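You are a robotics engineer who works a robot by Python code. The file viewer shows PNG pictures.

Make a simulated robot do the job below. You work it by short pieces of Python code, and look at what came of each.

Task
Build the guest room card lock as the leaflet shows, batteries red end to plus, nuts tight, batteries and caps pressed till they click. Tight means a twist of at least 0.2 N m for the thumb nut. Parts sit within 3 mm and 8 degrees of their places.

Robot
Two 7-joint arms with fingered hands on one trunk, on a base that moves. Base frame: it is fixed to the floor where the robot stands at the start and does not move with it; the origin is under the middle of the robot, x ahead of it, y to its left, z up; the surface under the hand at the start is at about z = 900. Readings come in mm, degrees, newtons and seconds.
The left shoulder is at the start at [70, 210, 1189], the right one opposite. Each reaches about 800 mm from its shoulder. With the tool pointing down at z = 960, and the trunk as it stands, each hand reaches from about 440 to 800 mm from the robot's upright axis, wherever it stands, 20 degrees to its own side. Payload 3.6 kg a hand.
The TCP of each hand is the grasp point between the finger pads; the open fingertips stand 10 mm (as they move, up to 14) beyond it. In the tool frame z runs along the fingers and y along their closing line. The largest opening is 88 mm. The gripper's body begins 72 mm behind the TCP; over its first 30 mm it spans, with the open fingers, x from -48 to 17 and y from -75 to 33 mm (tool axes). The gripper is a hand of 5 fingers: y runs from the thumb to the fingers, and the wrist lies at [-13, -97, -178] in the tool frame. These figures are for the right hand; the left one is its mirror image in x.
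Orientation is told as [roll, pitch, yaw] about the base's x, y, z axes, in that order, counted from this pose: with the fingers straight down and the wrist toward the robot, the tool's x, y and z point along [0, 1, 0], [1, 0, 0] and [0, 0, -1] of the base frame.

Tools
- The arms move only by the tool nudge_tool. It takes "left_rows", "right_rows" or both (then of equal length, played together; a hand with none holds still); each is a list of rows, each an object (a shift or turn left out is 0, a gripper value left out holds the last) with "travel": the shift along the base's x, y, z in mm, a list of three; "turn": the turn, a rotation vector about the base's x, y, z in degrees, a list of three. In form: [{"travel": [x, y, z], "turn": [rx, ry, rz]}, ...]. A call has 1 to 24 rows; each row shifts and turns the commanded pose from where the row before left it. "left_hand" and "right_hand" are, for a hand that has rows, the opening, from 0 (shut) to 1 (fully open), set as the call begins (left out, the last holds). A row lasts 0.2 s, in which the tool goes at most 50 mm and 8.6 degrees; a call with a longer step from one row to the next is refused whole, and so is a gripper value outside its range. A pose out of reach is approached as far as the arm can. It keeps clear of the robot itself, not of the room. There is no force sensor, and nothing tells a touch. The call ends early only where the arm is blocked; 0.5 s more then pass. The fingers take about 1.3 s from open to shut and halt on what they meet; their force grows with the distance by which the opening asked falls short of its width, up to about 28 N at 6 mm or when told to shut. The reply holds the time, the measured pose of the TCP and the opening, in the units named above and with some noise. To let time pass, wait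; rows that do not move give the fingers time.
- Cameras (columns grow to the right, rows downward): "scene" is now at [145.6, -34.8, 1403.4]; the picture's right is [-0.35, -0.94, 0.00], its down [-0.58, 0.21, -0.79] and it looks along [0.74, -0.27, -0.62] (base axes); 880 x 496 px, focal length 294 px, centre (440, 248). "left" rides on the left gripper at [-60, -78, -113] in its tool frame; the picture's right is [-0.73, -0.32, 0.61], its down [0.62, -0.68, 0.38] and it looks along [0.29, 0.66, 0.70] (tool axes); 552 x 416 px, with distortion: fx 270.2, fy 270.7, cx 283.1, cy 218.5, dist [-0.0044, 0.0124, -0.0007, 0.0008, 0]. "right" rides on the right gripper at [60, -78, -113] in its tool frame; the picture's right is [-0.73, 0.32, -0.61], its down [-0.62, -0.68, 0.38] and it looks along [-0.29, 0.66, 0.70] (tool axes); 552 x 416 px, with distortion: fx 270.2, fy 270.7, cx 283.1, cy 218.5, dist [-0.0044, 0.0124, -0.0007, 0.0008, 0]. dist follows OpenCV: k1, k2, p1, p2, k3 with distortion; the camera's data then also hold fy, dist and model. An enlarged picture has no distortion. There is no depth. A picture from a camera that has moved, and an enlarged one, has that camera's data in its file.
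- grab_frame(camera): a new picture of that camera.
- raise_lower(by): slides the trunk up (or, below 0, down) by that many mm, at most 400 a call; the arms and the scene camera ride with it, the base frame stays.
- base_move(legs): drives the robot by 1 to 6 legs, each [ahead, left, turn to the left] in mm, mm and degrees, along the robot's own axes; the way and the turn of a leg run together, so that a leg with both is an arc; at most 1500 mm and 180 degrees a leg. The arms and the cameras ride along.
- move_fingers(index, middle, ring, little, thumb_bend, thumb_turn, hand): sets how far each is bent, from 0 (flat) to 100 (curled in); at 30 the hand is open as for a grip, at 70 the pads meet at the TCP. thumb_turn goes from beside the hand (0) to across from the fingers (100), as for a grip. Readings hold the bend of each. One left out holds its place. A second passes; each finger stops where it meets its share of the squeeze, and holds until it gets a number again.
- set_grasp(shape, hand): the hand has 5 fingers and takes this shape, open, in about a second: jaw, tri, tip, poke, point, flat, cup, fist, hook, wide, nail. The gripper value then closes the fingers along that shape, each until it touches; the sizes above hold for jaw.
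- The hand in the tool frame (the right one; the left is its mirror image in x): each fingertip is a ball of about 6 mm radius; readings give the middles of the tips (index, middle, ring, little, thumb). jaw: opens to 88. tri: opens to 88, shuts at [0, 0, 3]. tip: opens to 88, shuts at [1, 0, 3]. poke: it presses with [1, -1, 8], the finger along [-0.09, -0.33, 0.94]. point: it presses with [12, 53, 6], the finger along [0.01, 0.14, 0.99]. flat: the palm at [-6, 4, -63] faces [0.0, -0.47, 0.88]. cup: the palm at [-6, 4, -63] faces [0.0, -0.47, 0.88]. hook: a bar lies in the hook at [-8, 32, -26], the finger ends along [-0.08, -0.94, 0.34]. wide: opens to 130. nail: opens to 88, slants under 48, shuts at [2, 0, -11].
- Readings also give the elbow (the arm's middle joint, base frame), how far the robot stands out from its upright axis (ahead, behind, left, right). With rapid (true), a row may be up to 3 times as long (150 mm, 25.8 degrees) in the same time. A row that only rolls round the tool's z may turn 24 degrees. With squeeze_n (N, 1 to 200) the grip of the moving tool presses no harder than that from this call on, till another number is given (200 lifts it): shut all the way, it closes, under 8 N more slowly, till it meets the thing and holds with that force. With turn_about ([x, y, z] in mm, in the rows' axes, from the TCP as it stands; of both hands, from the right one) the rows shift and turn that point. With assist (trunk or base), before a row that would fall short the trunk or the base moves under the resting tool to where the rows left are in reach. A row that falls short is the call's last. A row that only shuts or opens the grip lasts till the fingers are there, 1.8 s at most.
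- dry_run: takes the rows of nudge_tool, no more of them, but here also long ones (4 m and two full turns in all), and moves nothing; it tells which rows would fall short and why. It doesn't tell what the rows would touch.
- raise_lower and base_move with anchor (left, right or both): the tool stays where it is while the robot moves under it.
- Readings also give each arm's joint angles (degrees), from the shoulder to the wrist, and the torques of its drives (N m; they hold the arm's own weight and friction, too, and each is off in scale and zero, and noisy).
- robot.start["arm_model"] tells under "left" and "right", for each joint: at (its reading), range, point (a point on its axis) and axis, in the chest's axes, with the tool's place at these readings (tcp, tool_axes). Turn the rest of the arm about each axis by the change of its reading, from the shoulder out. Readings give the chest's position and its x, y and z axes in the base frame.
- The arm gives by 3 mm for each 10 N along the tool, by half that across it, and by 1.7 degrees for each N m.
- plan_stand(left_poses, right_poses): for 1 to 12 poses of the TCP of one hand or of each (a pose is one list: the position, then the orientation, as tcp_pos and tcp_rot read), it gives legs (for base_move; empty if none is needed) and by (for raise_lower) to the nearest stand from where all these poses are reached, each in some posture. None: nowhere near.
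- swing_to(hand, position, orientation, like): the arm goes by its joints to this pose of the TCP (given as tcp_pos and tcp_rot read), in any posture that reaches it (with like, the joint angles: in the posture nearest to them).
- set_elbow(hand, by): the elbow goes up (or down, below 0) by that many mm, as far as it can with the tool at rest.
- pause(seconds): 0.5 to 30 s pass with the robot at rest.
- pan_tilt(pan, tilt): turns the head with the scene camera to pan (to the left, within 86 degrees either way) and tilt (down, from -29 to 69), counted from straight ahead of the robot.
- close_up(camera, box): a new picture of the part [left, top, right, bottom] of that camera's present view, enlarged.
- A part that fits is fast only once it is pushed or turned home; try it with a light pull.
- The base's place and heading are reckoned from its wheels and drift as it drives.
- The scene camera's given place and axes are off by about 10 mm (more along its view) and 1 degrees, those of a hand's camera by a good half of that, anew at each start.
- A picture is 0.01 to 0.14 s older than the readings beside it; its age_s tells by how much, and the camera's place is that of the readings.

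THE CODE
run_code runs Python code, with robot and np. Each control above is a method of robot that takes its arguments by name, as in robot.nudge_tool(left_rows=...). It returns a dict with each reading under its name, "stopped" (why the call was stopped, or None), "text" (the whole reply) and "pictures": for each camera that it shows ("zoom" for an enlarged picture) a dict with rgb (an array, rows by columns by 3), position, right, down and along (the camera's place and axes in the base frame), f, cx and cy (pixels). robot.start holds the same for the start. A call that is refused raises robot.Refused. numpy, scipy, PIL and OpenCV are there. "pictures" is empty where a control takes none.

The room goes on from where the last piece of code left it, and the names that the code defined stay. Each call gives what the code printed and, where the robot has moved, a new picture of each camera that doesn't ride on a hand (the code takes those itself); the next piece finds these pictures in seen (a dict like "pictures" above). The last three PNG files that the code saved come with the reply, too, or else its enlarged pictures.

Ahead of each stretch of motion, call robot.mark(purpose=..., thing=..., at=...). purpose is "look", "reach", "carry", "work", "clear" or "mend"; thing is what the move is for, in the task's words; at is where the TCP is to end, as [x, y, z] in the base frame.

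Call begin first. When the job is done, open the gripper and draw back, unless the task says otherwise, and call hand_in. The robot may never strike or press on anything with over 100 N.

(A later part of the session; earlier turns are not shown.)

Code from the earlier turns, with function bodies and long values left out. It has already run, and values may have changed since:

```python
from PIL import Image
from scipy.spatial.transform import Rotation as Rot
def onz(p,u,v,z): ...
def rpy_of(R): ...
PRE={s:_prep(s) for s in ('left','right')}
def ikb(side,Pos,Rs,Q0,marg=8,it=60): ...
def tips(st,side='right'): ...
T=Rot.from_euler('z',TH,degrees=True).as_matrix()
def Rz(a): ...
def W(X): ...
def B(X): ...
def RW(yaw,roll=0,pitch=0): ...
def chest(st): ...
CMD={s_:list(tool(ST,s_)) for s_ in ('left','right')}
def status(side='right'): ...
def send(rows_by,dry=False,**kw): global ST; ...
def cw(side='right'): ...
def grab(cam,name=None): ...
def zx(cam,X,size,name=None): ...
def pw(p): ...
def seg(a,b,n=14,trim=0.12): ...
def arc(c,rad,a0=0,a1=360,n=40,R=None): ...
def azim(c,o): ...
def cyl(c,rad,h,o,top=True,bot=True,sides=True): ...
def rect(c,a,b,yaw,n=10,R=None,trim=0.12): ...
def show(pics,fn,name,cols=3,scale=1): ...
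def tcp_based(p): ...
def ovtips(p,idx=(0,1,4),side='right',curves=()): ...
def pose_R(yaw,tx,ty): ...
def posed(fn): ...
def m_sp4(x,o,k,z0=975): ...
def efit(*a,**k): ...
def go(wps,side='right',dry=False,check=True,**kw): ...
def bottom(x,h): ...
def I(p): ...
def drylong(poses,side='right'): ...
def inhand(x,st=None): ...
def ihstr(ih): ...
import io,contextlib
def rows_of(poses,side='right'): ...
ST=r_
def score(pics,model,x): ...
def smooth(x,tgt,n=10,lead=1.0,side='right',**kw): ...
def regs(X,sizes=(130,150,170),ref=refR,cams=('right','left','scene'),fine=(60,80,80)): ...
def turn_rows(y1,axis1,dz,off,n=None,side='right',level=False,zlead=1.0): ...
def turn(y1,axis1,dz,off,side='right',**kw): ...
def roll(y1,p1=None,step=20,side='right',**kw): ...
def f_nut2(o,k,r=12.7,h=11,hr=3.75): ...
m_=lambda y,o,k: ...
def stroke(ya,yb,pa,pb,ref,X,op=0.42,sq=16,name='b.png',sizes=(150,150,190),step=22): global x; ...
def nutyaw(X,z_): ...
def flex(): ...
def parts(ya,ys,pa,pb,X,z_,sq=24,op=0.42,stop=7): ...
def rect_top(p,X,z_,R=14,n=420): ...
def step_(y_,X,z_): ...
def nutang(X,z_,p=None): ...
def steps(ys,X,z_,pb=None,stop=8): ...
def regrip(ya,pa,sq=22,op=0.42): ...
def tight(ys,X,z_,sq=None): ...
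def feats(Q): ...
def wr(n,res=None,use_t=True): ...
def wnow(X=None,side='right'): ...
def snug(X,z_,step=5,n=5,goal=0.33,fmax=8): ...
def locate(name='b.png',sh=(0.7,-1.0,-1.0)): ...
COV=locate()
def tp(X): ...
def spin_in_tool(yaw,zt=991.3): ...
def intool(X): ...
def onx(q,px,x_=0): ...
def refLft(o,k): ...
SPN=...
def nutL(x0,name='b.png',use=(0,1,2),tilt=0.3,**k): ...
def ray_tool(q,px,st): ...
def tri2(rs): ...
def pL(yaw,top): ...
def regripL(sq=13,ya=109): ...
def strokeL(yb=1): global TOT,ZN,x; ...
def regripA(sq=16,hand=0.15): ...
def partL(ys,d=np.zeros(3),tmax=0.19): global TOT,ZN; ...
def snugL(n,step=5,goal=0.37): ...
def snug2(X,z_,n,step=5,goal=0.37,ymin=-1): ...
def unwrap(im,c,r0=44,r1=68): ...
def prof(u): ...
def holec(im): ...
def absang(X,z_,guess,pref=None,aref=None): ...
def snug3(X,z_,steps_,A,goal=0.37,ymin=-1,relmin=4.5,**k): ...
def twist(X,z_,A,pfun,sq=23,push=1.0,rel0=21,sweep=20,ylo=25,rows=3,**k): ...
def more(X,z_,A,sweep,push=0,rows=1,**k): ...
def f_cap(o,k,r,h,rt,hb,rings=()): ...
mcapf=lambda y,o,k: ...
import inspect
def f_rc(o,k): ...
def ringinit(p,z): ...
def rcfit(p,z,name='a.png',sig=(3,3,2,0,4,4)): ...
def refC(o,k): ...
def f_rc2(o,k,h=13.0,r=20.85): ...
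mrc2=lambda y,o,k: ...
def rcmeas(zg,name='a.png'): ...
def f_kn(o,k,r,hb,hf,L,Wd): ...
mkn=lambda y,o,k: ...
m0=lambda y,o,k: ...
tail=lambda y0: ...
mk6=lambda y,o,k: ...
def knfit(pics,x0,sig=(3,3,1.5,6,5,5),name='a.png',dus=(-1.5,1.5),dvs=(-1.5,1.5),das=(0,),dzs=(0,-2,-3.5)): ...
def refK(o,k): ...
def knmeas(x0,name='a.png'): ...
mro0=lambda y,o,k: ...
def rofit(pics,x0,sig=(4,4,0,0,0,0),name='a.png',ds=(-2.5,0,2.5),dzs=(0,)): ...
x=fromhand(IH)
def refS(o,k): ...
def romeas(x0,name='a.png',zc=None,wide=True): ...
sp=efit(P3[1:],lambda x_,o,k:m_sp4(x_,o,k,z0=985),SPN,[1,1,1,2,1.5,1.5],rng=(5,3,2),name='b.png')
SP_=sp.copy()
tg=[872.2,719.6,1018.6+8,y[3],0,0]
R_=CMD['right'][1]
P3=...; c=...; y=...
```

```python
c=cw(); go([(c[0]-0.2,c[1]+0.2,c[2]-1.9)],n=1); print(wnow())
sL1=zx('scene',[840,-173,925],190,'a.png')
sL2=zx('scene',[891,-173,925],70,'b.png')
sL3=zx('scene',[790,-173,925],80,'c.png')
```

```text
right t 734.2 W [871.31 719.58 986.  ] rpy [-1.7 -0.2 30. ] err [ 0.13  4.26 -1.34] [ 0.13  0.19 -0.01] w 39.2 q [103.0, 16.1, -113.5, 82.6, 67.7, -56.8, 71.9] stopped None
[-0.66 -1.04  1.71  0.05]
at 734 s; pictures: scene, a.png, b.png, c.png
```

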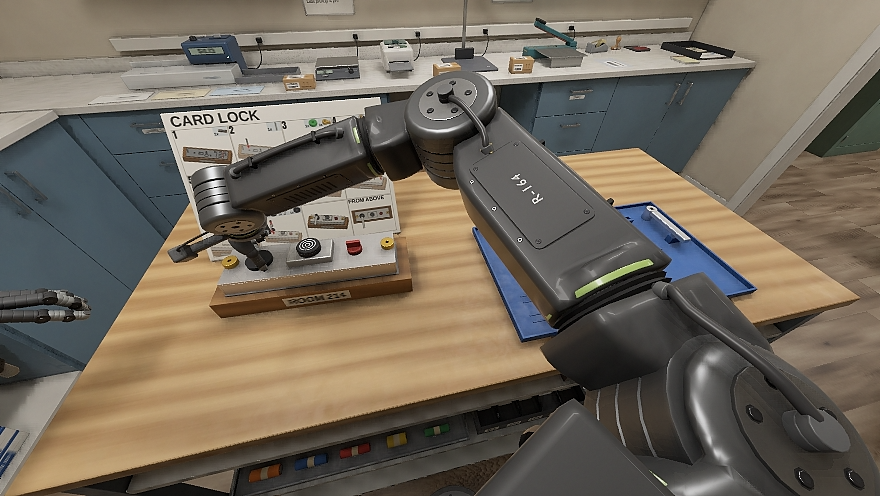

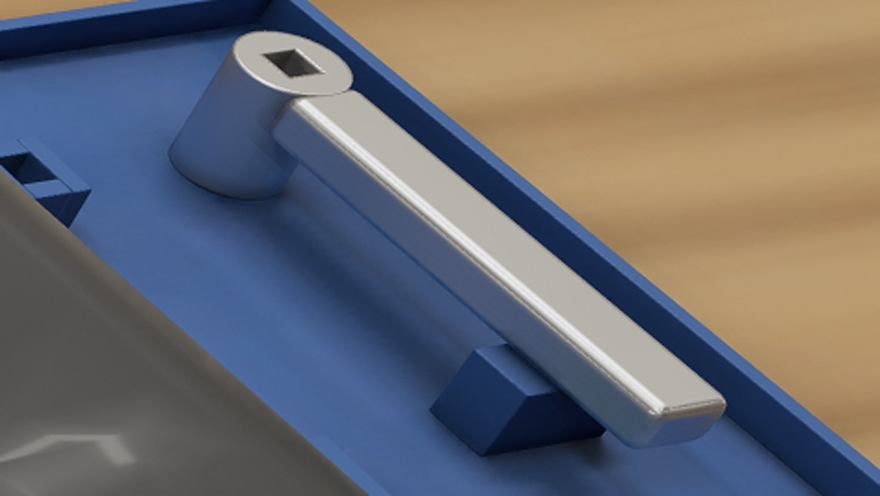

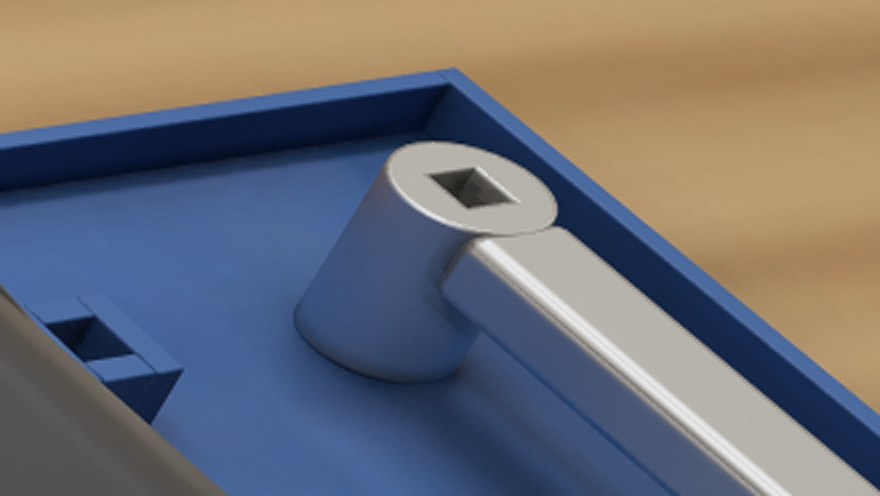

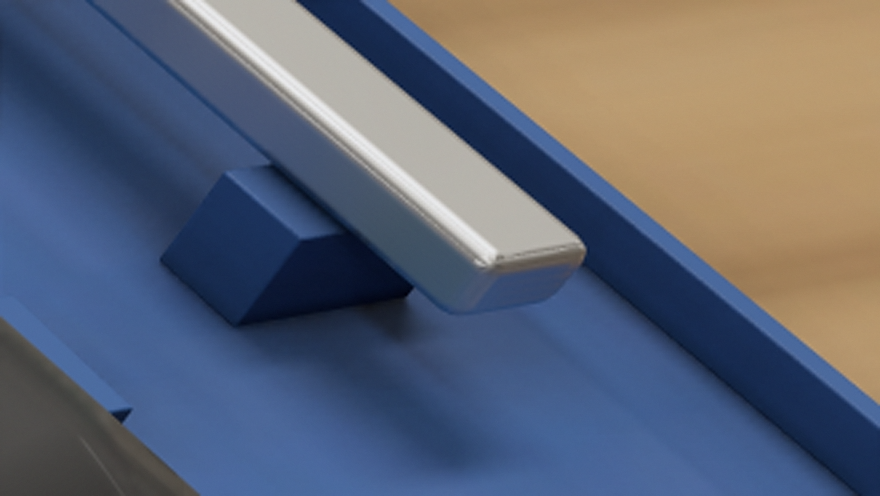

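```python
q1,q2,q3=pw(sL1),pw(sL2),pw(sL3)
zt=936.5
print('hole',[onz(q2,*p,zt).round(1) for p in ((427,174),(476,166),(521,203),(471,209))])
print('arm end',[onz(q3,*p,zt).round(1) for p in ((497,262),(583,245))],'block',[onz(q3,*p,906.3).round(1) for p in ((161,259),(237,325),(408,296))])
print('wall',[onz(q1,*p,916).round(1) for p in ((400,110),(800,440))],onz(q2,449,84,916))
def f_lv(o,k,r=12,h=30,a=9,L=120,Wd=18,t=12,hole=True,e=0.45):
    # origin: centre of the hub's top; the arm runs along -x
    az=azim(np.zeros(3),o); s_=1 if o[1]>0 else -1
    out=[arc([0,0,-0.15],r-0.15,-130,130,36)]+cyl([0,0,0],r,h,o,top=False)+(rect([0,0,0],a,a,0,n=8,trim=.15) if hole else [])
    out.append(seg([-r-2,-s_*(Wd/2-e),-e],[-L+3,-s_*(Wd/2-e),-e],30,0))     # far top edge
    out.append(seg([-r-2,s_*(Wd/2-e),-t+e],[-L+3,s_*(Wd/2-e),-t+e],30,0))    # near bottom edge
    if o[0]<-L: out.append(seg([-L+e,-Wd/2,-t+e],[-L+e,Wd/2,-t+e],8,.2)); out.append(seg([-L+e,-s_*(Wd/2-e),-2],[-L+e,-s_*(Wd/2-e),-t+2],6,0))
    else: out.append(seg([-L+e,-Wd/2,-e],[-L+e,Wd/2,-e],8,.2))
    return out
ml0=lambda y,o,k:posed(lambda o,k:f_lv(o,k,*y[3:9]))([y[0],y[1],906.3+y[4],y[2],0,0],o,k)
show([q1,q2,q3],lambda o,k:ml0([891.7,-173.1,0,12,30,9,125,18,12],o,k),'a.png',cols=2)
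```

```text
hole [array([ 896.1, -168. ,  936.5]), array([ 896.1, -177. ,  936.5]), array([ 886.4, -177. ,  936.5]), array([ 886.9, -168.3,  936.5])]
arm end [array([ 777.1, -162.5,  936.5]), array([ 777.3, -177. ,  936.5])] block [array([ 811.7, -157.2,  906.3]), array([ 797.2, -157.5,  906.3]), array([ 796.7, -186.8,  906.3])]
wall [array([ 891.5, -213.5,  916. ]), array([ 779.2, -212.5,  916. ])] [ 937.47 -218.83  916.  ]
at 734 s; pictures: a.png
```

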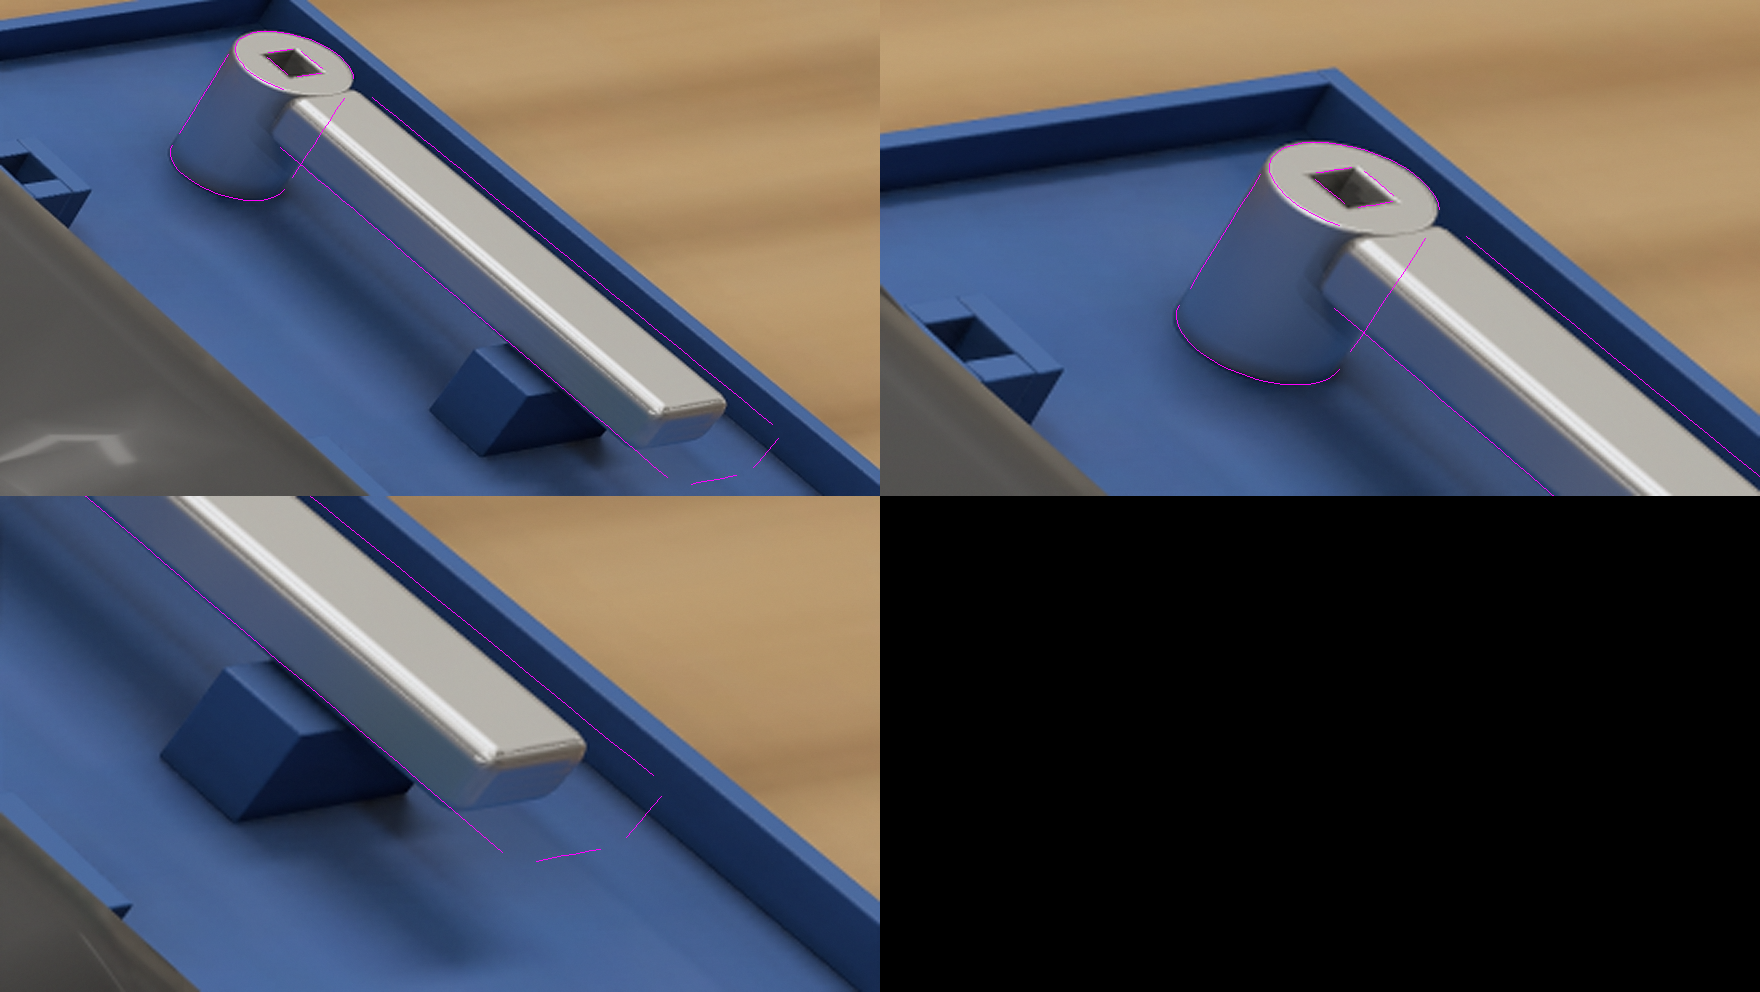

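```python
yl=efit([q1,q2,q3],ml0,[891.5,-172.8,-1,12,30,9.2,115.5,16,12],[2,2,2,1,1,1,3,2,2],rng=(9,5,3,2),name='a.png')
c=cw()
for yp,ypl in ((0,-3),(90,87),(-90,-93),(15,12),(45,42),(60,57),(75,72)):
    tail_=[(c[0],c[1],1050,30),(850,400,1050,30),(860,0,1000,(30+yp)/2),(865,-172,970,yp),(865,-172,932,yp),(865,-172,980,yp),(850,400,1075,yp),(846,715,1075,ypl),(846,715,1015,ypl)]
    print(yp,drylong(tail_).split('\n')[0][:260])
```

```text
fit [ 891.8  -172.53   -0.8    12.08   29.97    8.61  114.89   16.46   11.75] sd [0.05 0.08 0.05 0.04 0.06 0.09 0.1  0.15 0.11] res 0.25 n 363 
0 every row is in reach
90 right hand would fall short: row 4, 5, 6, 7, 8, 9 (row 4: joint 6 at its end (1 is at the shoulder); short by 170.0 mm and 29.0 degrees; another posture of the arm reaches the last pose; with assist the robot looks for a place from which the rows are in reach)
-90 right hand would fall short: row 7, 8, 9 (row 7: joint 2, 6 at its end (1 is at the shoulder); short by 107.0 mm and 0.0 degrees; no clear posture reaches the last pose from here; it does with the base 200.0 mm ahead and 0.0 to the left and the trunk moved by 
15 right hand would fall short: row 4, 5, 6 (row 4: the arm is stretched; short by 30.0 mm and 1.0 degrees; another posture of the arm reaches the last pose; with assist the robot looks for a place from which the rows are in reach)
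45 right hand would fall short: row 4, 5, 6, 7, 8, 9 (row 4: joint 6 at its end (1 is at the shoulder); short by 85.0 mm and 4.0 degrees; another posture of the arm reaches the last pose; with assist the robot looks for a place from which the rows are in reach)
60 right hand would fall short: row 4, 5, 6, 7, 8, 9 (row 4: joint 6 at its end (1 is at the shoulder); short by 117.0 mm and 11.0 degrees; another posture of the arm reaches the last pose; with assist the robot looks for a place from which the rows are in reach)
75 right hand would fall short: row 4, 5, 6, 7, 8, 9 (row 4: joint 6 at its end (1 is at the shoulder); short by 148.0 mm and 19.0 degrees; another posture of the arm reaches the last pose; with assist the robot looks for a place from which the rows are in reach)
at 734 s; pictures: scene, a.png
```

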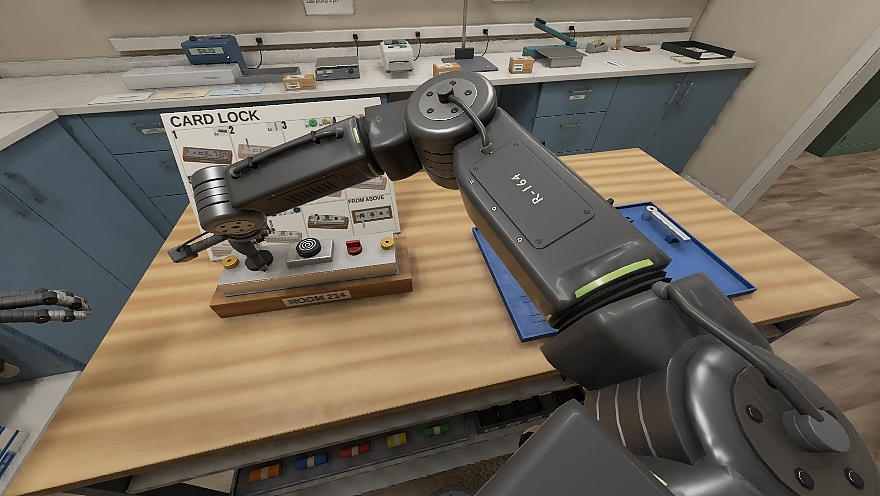

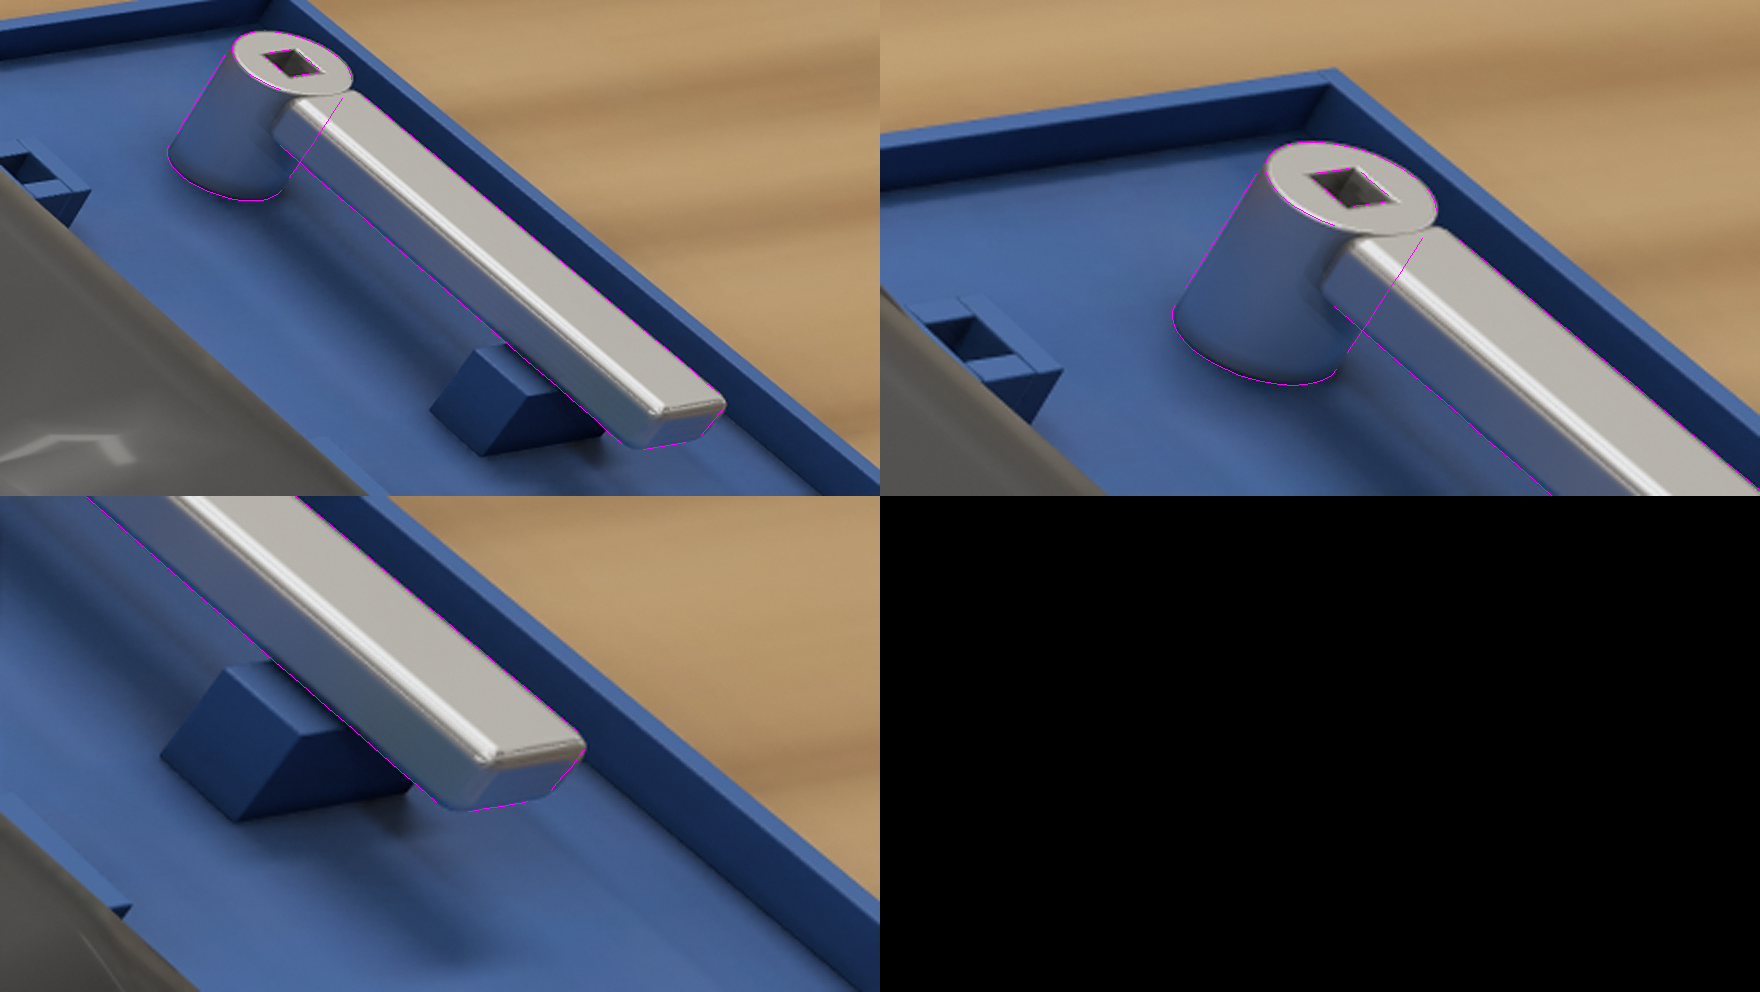

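```python
print(ST['text'][:3000])
print(T, W(np.array([424,374,0.])))
cp,cR=chest(ST); print('chest',W(cp),'shoulder',W(cp+cR@np.array([67.1,-209.8,0.4])))
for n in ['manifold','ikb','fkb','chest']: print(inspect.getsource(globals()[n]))
sF=grab('scene'); z_=robot.close_up(camera='scene',box=[0,100,330,496])['pictures']['zoom']; Image.fromarray(np.asarray(z_['rgb']).astype(np.uint8)).save('a.png')
Image.fromarray(np.asarray(robot.start['pictures']['scene']['rgb']).astype(np.uint8)).save('b.png')
grab('left','c.png');
```

```text
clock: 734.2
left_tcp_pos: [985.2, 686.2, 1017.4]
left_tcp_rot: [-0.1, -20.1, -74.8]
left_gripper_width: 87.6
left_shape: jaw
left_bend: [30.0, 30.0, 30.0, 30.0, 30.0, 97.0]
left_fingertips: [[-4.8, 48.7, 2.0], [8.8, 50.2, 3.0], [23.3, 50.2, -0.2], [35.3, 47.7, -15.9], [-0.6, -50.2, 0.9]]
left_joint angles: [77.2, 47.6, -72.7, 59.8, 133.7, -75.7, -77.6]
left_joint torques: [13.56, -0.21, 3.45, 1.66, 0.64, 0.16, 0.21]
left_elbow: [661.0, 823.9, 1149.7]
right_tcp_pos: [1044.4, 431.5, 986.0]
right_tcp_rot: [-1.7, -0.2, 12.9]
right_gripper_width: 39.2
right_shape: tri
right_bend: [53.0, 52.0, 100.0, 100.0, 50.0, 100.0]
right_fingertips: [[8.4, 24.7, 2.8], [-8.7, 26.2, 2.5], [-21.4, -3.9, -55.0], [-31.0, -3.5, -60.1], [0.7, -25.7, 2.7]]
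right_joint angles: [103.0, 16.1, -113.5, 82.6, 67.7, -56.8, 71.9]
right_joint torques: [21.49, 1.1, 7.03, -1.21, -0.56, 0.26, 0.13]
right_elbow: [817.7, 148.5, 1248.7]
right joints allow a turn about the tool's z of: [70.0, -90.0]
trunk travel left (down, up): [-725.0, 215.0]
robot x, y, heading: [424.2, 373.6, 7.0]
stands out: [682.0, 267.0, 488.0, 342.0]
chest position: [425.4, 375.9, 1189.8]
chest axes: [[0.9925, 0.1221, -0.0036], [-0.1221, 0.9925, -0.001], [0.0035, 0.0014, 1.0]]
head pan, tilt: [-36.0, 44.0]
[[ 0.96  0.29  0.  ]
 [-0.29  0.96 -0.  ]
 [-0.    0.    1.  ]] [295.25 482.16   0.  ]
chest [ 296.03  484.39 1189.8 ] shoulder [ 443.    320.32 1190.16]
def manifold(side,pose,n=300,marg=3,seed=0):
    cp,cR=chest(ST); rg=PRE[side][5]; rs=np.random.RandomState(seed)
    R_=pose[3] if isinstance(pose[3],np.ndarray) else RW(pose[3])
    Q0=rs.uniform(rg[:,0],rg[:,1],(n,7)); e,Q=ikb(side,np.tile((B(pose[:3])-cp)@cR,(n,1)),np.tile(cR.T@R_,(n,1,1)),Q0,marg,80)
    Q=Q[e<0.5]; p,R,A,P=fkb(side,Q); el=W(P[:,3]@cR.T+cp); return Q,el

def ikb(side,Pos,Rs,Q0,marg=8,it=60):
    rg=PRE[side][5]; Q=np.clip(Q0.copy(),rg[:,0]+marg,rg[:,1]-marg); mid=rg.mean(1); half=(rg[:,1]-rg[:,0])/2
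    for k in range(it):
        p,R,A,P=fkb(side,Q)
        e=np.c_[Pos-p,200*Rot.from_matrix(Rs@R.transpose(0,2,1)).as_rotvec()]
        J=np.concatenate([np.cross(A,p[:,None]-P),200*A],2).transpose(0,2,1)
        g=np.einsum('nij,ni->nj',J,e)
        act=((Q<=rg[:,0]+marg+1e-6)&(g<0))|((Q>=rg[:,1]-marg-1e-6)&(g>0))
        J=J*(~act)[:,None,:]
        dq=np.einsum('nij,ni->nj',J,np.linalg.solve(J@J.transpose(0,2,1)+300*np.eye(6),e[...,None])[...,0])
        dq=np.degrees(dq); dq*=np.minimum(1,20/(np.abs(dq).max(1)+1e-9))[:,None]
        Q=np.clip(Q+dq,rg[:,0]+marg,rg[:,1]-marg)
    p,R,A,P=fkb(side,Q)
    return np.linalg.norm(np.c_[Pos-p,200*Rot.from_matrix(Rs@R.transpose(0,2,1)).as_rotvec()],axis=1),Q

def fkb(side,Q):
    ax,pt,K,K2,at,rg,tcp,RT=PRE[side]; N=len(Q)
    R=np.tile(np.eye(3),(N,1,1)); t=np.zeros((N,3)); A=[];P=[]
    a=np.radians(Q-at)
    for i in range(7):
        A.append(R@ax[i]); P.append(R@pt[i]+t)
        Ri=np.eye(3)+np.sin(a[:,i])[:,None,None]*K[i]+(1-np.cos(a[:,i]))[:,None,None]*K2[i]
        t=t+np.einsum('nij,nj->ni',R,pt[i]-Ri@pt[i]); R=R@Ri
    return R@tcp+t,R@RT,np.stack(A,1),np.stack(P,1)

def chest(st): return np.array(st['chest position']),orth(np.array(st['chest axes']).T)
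at 734 s; pictures: a.png, b.png, c.png
```

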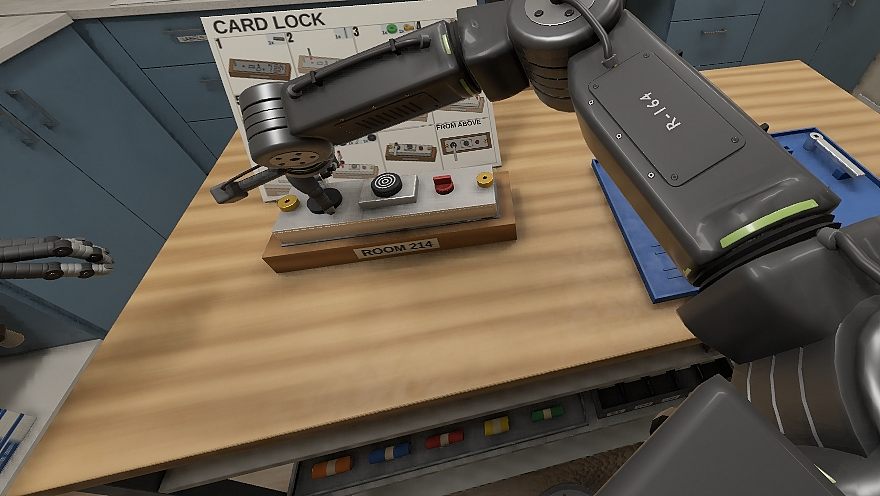

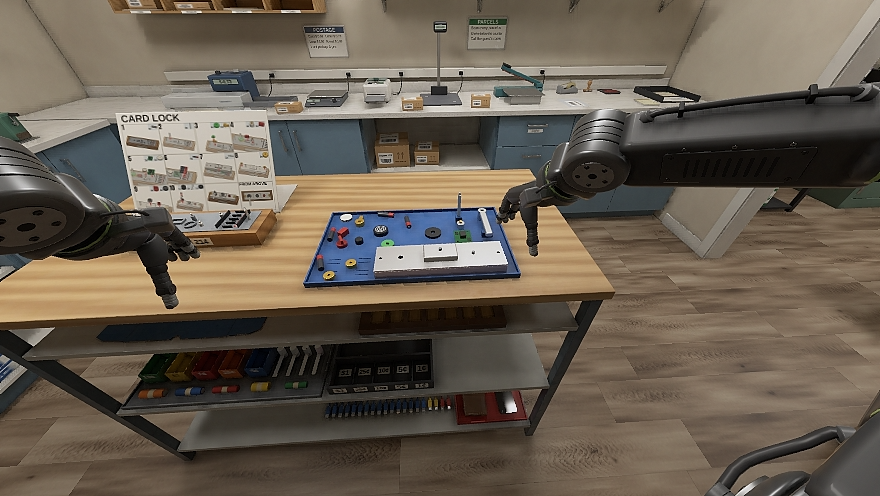

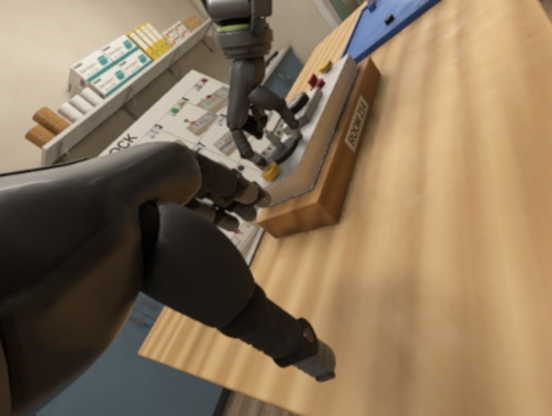

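```python
def feas(pose,stand,side='right',n=40,marg=6,seed=0):
    u,v,hd,dz=stand; cp=B([u,v,1189.8+dz]); cR=T@Rz(hd); rg=PRE[side][5]; rs=np.random.RandomState(seed)
    R_=pose[3] if isinstance(pose[3],np.ndarray) else RW(pose[3])
    Q0=rs.uniform(rg[:,0],rg[:,1],(n,7)); e,Q=ikb(side,np.tile((B(pose[:3])-cp)@cR,(n,1)),np.tile(cR.T@R_,(n,1,1)),Q0,marg,60)
    return Q[e<0.5]
print(rpy_of(T.T@chest(ST)[1]@np.diag([1,1,1.])) if False else np.degrees(np.arctan2((T.T@chest(ST)[1])[1,0],(T.T@chest(ST)[1])[0,0])))
def tilted(yaw,phi):   # fingers lean away from the robot by phi (about the v axis)
    return T@Rot.from_rotvec([0,-np.radians(phi),0]).as_matrix()@T.T@RW(yaw)
import time; t0=time.time()
print('pick +89')
for hd in (24,0,-20):
  for dz in (0,200):
    for phi in (0,20):
        ok=[v for v in range(500,-401,-100) if len(feas((852,-172,932,tilted(89,phi)),(295,v,hd,dz),n=24))]
        print(hd,dz,phi,ok)
print('place -93')
for hd in (24,0,45):
  for dz in (0,200):
    for phi in (0,20):
        ok=[v for v in range(500,1401,-100*-1) if len(feas((832,722,1012,tilted(-93,phi)),(295,v,hd,dz),n=24))]
        print(hd,dz,phi,ok)
print(time.time()-t0)
```

```text
24.11695521179011
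pick +89
24 0 0 [200, 100, 0, -100, -200, -300, -400]
24 0 20 [300, 200, 100, 0, -100, -200, -300, -400]
24 200 0 [200, 100, 0, -100, -200, -300, -400]
24 200 20 [200, 100, 0, -100, -200, -300, -400]
0 0 0 [200, 100, 0, -100, -200, -300]
0 0 20 [300, 200, 100, 0, -100, -200, -300, -400]
0 200 0 [100, 0, -100, -200]
0 200 20 [200, 100, 0, -100, -200, -300]
-20 0 0 [0, -100]
-20 0 20 [200, 100, 0, -100, -200]
-20 200 0 []
-20 200 20 [0, -100]
place -93
24 0 0 [1000, 1100, 1200, 1300, 1400]
24 0 20 [1000, 1100, 1200, 1300, 1400]
24 200 0 [1100, 1200, 1300, 1400]
24 200 20 [1000, 1100, 1200, 1300, 1400]
0 0 0 [1200, 1300, 1400]
0 0 20 [1100, 1200, 1300, 1400]
0 200 0 [1000, 1100, 1200, 1300]
0 200 20 [900, 1000, 1100, 1200, 1300, 1400]
45 0 0 [800, 900, 1000, 1100, 1200, 1300, 1400]
45 0 20 [900, 1000, 1100, 1200, 1300, 1400]
45 200 0 [800, 900, 1000, 1100, 1200, 1300]
45 200 20 [900, 1000, 1100, 1200, 1300, 1400]
12.502687215805054
at 734 s; pictures: none, as the robot has not moved
```

```python
c=cw(); DV=360
for DV in (320,360,400):
    vv=-172+DV-5
    print(DV,drylong([(c[0],c[1],1048,30),(860,600,1055,42),(852,vv+60,1020,82),(852,vv,1000,89),(852,vv,932,89),(852,vv,1000,89),(845,450,1075,88),(832,716,1075,87),(832,716,1012,87),(832,716,1060,87),(830,450,1050,60),(801,172,960,50),(801,172,917,50),(801,172,960,50),(850,450,1060,50),(872,715,1060,50),(872,715,1020,50)]).split('\n')[0][:260])
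print(W(tips(ST,'left')))
```

```text
320 every row is in reach
360 every row is in reach
400 every row is in reach
[[ 760.56  903.8  1032.27]
 [ 773.    909.58 1031.82]
 [ 784.68  918.25 1034.8 ]
 [ 790.71  931.22 1048.67]
 [ 714.28  984.86  999.3 ]]
at 734 s; pictures: scene
```

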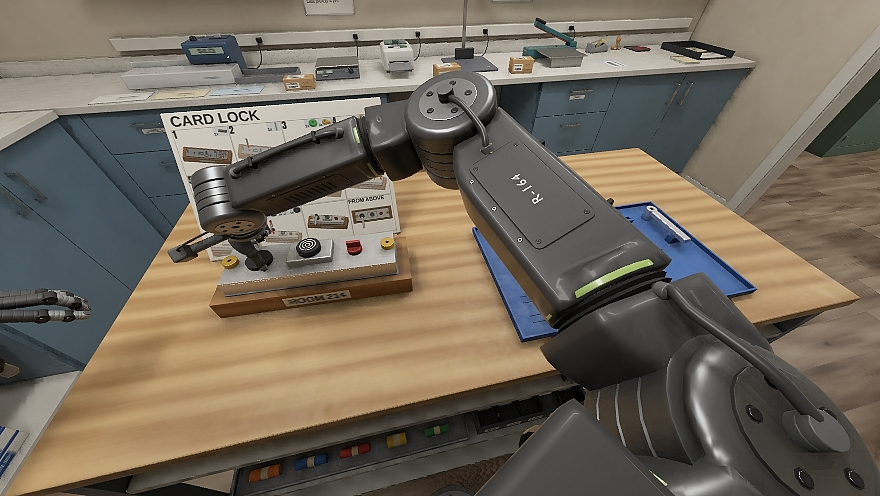

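```python
q=pw(sF); print('table edge',[onz(q,*p,903).round(0) for p in ((20,478),(300,420),(600,356),(850,297))])
c=cw(); R_=CMD['right'][1]
robot.mark(purpose='clear',thing='black rose',at=B([c[0],c[1],1046]).tolist())
send({'right':rows_of([(c[0],c[1],c[2]+dz,R_) for dz in (0,0,0.5,6,22,42)]+[(c[0],c[1]-4,1046,32)])},right_hand=0.63); status()
with contextlib.redirect_stdout(io.StringIO()): P3=regs([872,719.6,995],sizes=(230,230,260),ref=refS,fine=(85,85,90))
yro=rofit(P3,[872.3,719.4,986.1,0,0,0],sig=(3,3,2,0,4,4),ds=(-1,1)); 
sp=efit(P3,lambda x_,o,k:m_sp4(x_,o,k,z0=992),SP_,[1,1,1,2,1.5,1.5],rng=(7,5,3,2),name='b.png')
```

```text
table edge [array([617., 995., 903.]), array([606., 648., 903.]), array([593., 161., 903.]), array([ 589., -399.,  903.])]
right t 737.1 W [ 871.11  716.48 1045.8 ] rpy [ 0.   0.2 32.1] err [-0.07  5.17 -0.2 ] [-0.11  0.17  0.1 ] w 55.0 q [108.3, 18.7, -110.1, 83.3, 75.6, -58.4, 64.3] stopped None
scores [np.float64(5.98), np.float64(5.87), np.float64(5.86), np.float64(3.28)]
fit [872.71 718.46 986.2    0.    -0.24   0.2 ] sd [0.03 0.02 0.03 0.   0.09 0.08] res 0.31 n 293 
fit [ 872.67  719.36 1017.35   -3.34    0.01    0.26] sd [0.03 0.03 0.05 0.26 0.1  0.14] res 0.39 n 272
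at 737 s; pictures: scene, a.png, b.png
```

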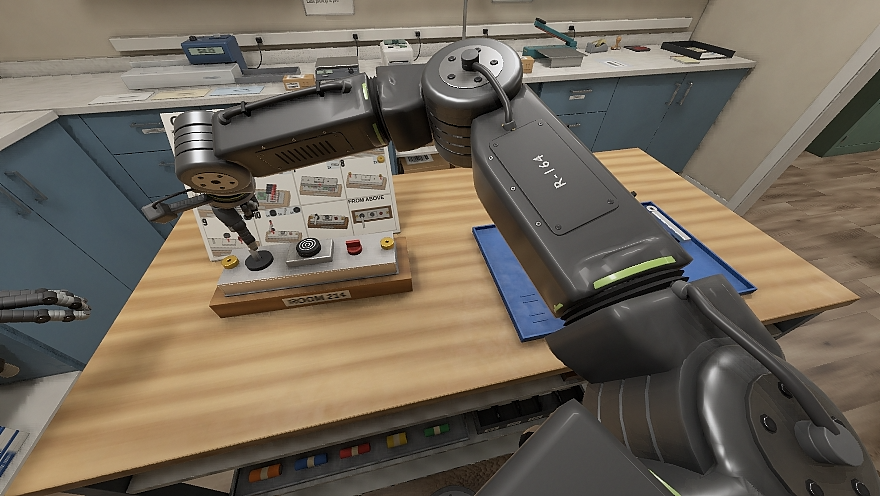

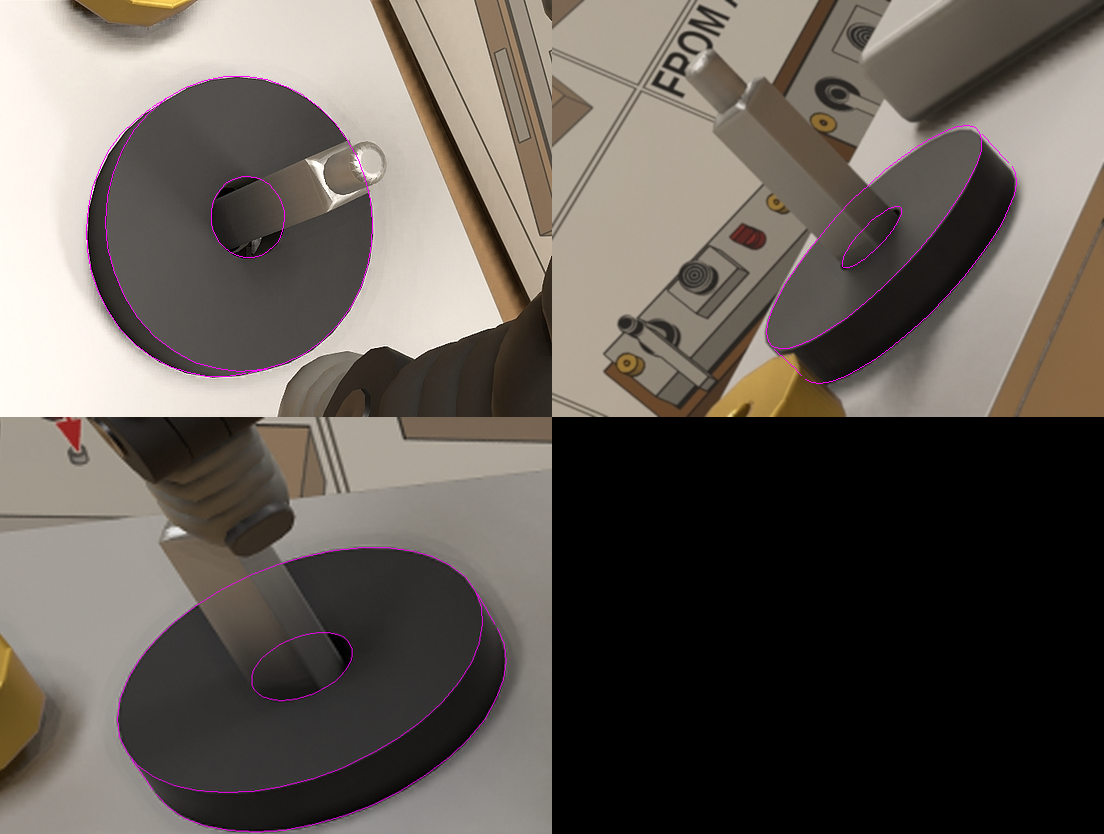

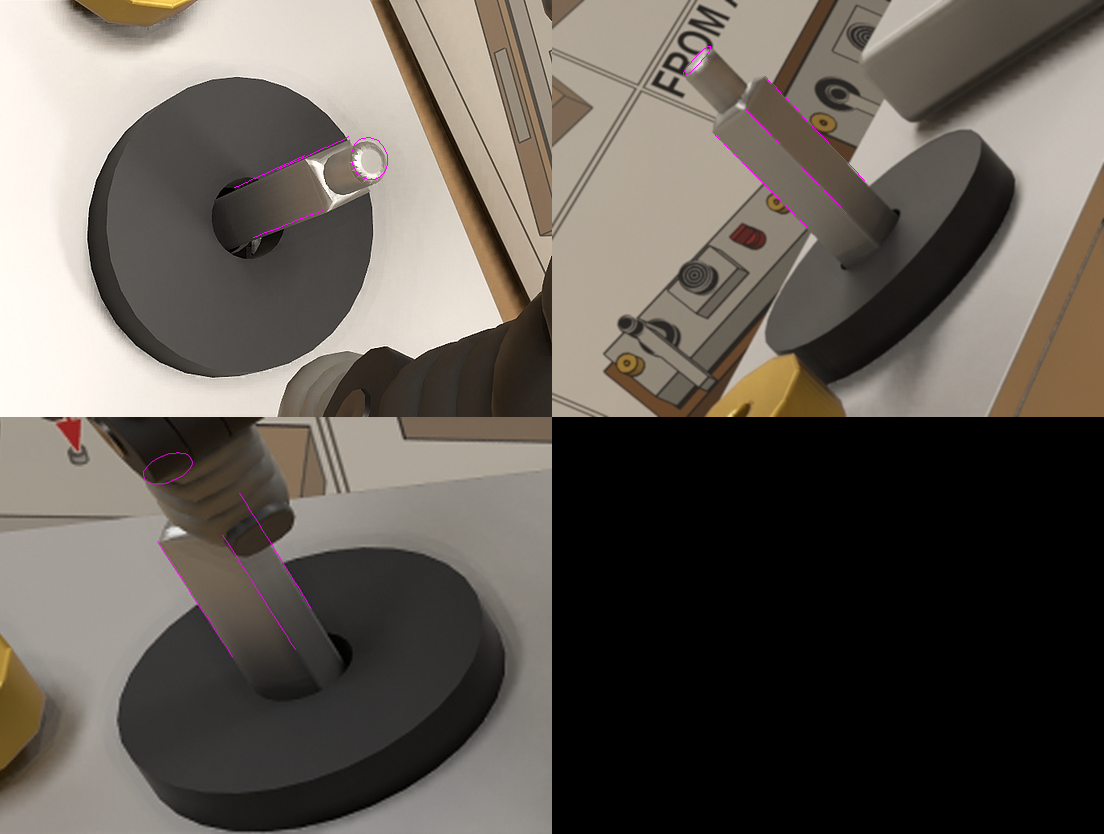

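```python
SPrel=pose_R(*COV[3:6]).T@(np.array([872.6,719.4,1016.9])-np.array(COV[:3])); RCrel=pose_R(*COV[3:6]).T@(np.array([867.95,625.47,1007.8])-np.array(COV[:3])); print(SPrel,RCrel)
DW=np.array([-15,-340,0.]); LV=np.array([891.8,-172.5,936.3,-0.8,0,0]); GP=LV[:3]+Rz(LV[3])@[-40,0,0]
robot.mark(purpose='reach',thing='lever',at=B([GP[0],GP[1],932]).tolist())
t_=GP-DW+[0,-5,0]
go([(866,600,1054,44),(t_[0],t_[1]+70,1010,82),(t_[0],t_[1],985,89.2)],hand=0.45,sq=14)
def step(dw):
    global ST
    hd=np.radians(ST['robot x, y, heading'][2]); d=B(dw); leg=[float(d[0]*np.cos(hd)+d[1]*np.sin(hd)),float(-d[0]*np.sin(hd)+d[1]*np.cos(hd)),0.0]
    p0=np.array(ST['robot x, y, heading']); r_=robot.base_move(legs=[leg]); ST=r_; p1=np.array(ST['robot x, y, heading']); Rr=Rz(p1[2]-p0[2])
    for s_ in CMD:
        CMD[s_]=[Rr@(CMD[s_][0]-[p0[0],p0[1],0])+[p1[0],p1[1],0],Rr@CMD[s_][1]]
    print('leg',np.round(leg),'robot',p1,'W',W([p1[0],p1[1],0]),r_['stopped']); status(); return r_
r_=step(DW)
grab('right','b.png'); zx('scene',[850,-172,925],220,'a.png');
```

```text
[-0.42 93.83 38.8 ] [ 0.03 -0.21 29.7 ]
right t 741.4 W [866.99 167.8  985.2 ] rpy [ 0.2  0.4 89.4] err [0.19 4.75 0.2 ] [-0.4  0.2  0.2] w 39.7 q [101.4, 91.9, -105.6, 78.7, 126.9, -79.8, -83.2] stopped None
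leg [-153. -304.    0.] robot [307.6  56.    6.9] W [277.53 143.99   0.  ] None
right t 744.0 W [ 849.84 -168.51  985.2 ] rpy [ 0.3  0.3 89.4] err [1.64 7.27 0.2 ] [-0.3  0.3  0.3] w 39.7 q [101.4, 91.9, -105.6, 78.7, 127.0, -79.8, -83.2] stopped None
at 744 s; pictures: scene, b.png, a.png
```

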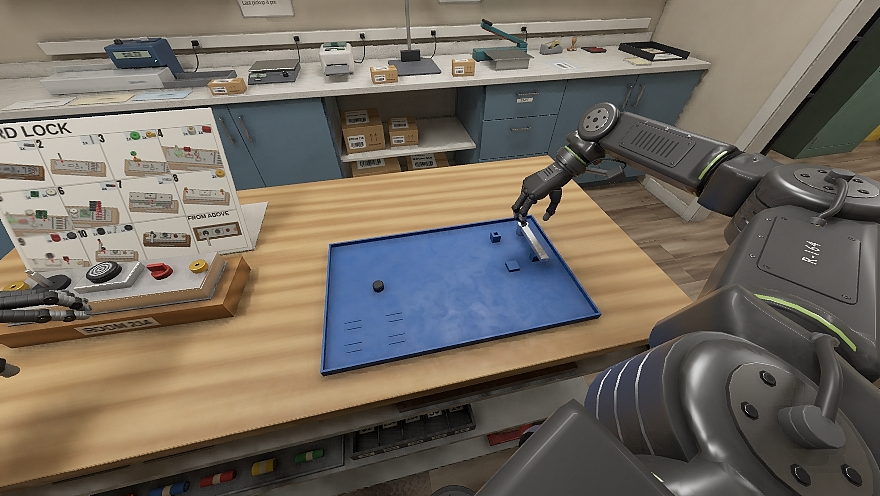

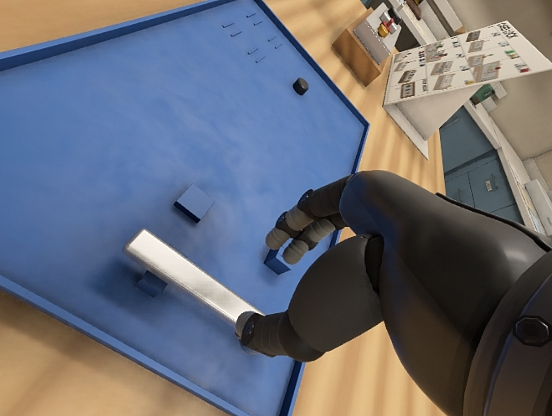

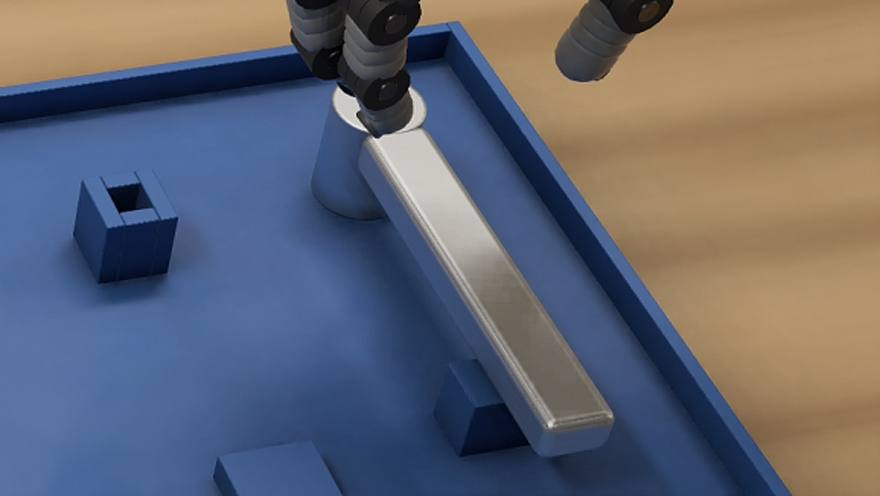

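```python
LD=[12.08,30,9.0,114.9,16.4,11.8]
def f_lv2(o,k,hub=True,hole=False,xs=None):
    r,h,a,L,Wd,t=LD; e=0.45; s_=1 if o[1]>0 else -1; out=[]
    if hub: out+=cyl([0,0,0],r,h,o,top=False)+[arc([0,0,-0.15],r-0.15,-130,130,30)]
    if hole: out+=rect([0,0,0],a,a,0,n=8,trim=.15)
    x0=-r-2 if xs is None else xs
    inside=abs(o[1])<Wd/2
    out.append(seg([x0,-s_*(Wd/2-e),-e],[-L+3,-s_*(Wd/2-e),-e],30,0))
    out.append(seg([x0,s_*(Wd/2-e),-e if inside else -t+e],[-L+3,s_*(Wd/2-e),-e if inside else -t+e],30,0))
    if o[0]<-L: out.append(seg([-L+e,-Wd/2,-t+e],[-L+e,Wd/2,-t+e],10,.2)); out.append(seg([-L+e,-s_*(Wd/2-e),-2],[-L+e,-s_*(Wd/2-e),-t+2],6,0))
    else: out.append(seg([-L+e,-Wd/2,-e],[-L+e,Wd/2,-e],10,.2)); out.append(seg([-L+e,s_*(Wd/2-e),-2],[-L+e,s_*(Wd/2-e),-t+2],6,0))
    return out
def lvfit(pics,model,x0,sig,name='a.png',dus=(-3,0,3),dvs=(-3,0,3),dzs=(0,),**k):
    res=[]
    for du in dus:
      for dv in dvs:
        for dz in dzs:
            y=efit(pics,model,np.array(x0[:6])+[du,dv,dz,0,0,0],sig,rng=(10,5,3),quiet=True,**k); res.append((score(pics,model,y),y))
    res.sort(key=lambda t:-t[0]); print('scores',[round(r_[0],2) for r_ in res[:4]])
    return efit(pics,model,res[0][1],sig,rng=(3,1.5),name=name,**k)
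ps=zx('scene',[838,-172,925],200); pr=tcp_based(zx('right',[825,-172,930],140))
mlS=posed(lambda o,k:f_lv2(o,k)); mlR=posed(lambda o,k:f_lv2(o,k,hub=False,xs=-30))
ys=lvfit([ps],mlS,LV,[5,5,0,2,0,0],dus=(-6,-2,2,6),dvs=(-6,-2,2,6))
yr=lvfit([pr],mlR,ys,[5,5,0,2,0,0],name='b.png'); print(inhand(yr)[0])
```

```text
scores [np.float64(5.09), np.float64(5.08), np.float64(5.08), np.float64(4.89)]
fit [ 893.46 -172.58  936.3    -0.46    0.      0.  ] sd [0.07 0.06 0.   0.05 0.   0.  ] res 0.27 n 131 
scores [np.float64(5.52), np.float64(5.52), np.float64(5.02), np.float64(4.96)]
fit [ 894.28 -172.21  936.3    -0.29    0.      0.  ] sd [0.07 0.12 0.   0.09 0.   0.  ] res 0.23 n 79 
[-44.73  -2.97  48.68]
at 744 s; pictures: a.png, b.png
```

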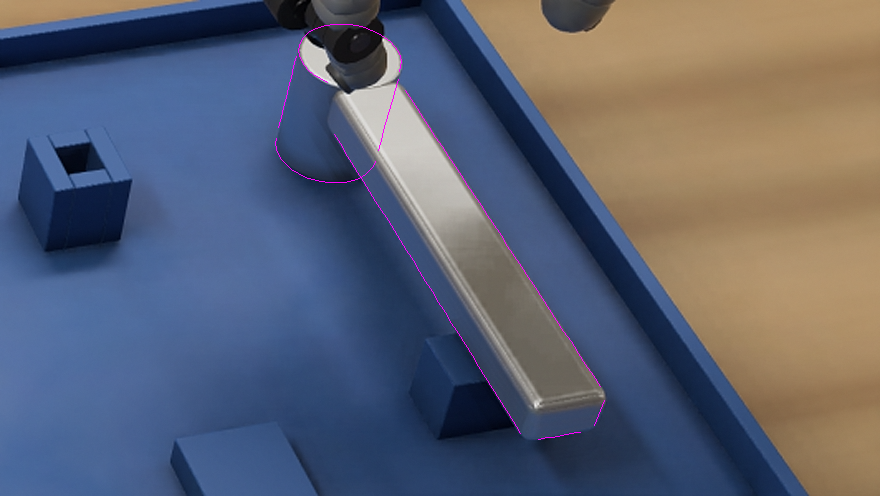

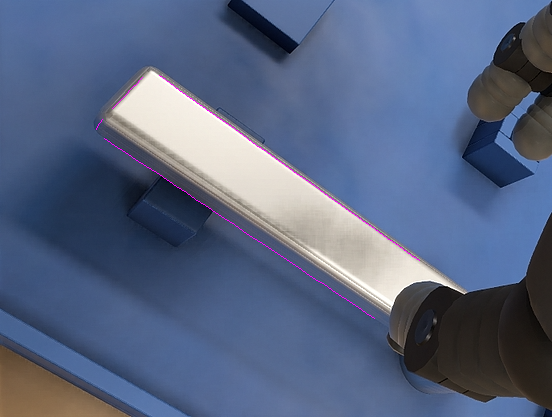

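```python
LV=np.array([893.8,-172.1,936.3,-0.4,0,0]); c=cw()
go([(c[0]+3.7,c[1]-2.6,955,89.4),(c[0]+3.7,c[1]-2.6,931.8,89.4)],vmax=18)
ps=zx('scene',[845,-172,925],170); pr=tcp_based(zx('right',[825,-172,930],120))
ys=lvfit([ps],mlS,LV,[3,3,0,2,0,0],dus=(0,),dvs=(0,),name=None)
yr=lvfit([pr],mlR,LV,[3,3,0,2,0,0],name='b.png',dus=(-1.5,1.5),dvs=(-1.5,0,1.5)); print(inhand(yr)[0],inhand(ys)[0],wnow())
ovtips(ps,curves=mlS(ys,pw(ps)['position'],0)).save('a.png'); print(W(tips(ST))[[0,1,4]])
```

```text
right t 745.5 W [ 854.34 -169.85  933.7 ] rpy [ 0.4  0.3 89.5] err [2.43 8.53 1.9 ] [-0.3  0.4  0.1] w 39.7 q [94.8, 89.2, -109.8, 74.9, 132.2, -72.7, -90.9] stopped None
scores [np.float64(4.08)]
fit [ 893.32 -172.53  936.3    -0.45    0.      0.  ] sd [0.09 0.06 0.   0.05 0.   0.  ] res 0.34 n 109 
scores [np.float64(5.99), np.float64(5.99), np.float64(5.99), np.float64(5.41)]
fit [ 894.06 -171.15  936.3    -0.43    0.      0.  ] sd [0.06 0.12 0.   0.08 0.   0.  ] res 0.2 n 79 
[-39.72  -0.97  -2.87] [-38.98  -2.36  -2.86] [-0.57 -0.49  0.68 -0.05]
[[ 847.24 -144.2   930.62]
 [ 862.53 -145.44  930.92]
 [ 853.59 -197.45  932.05]]
at 745 s; pictures: scene, b.png, a.png
```

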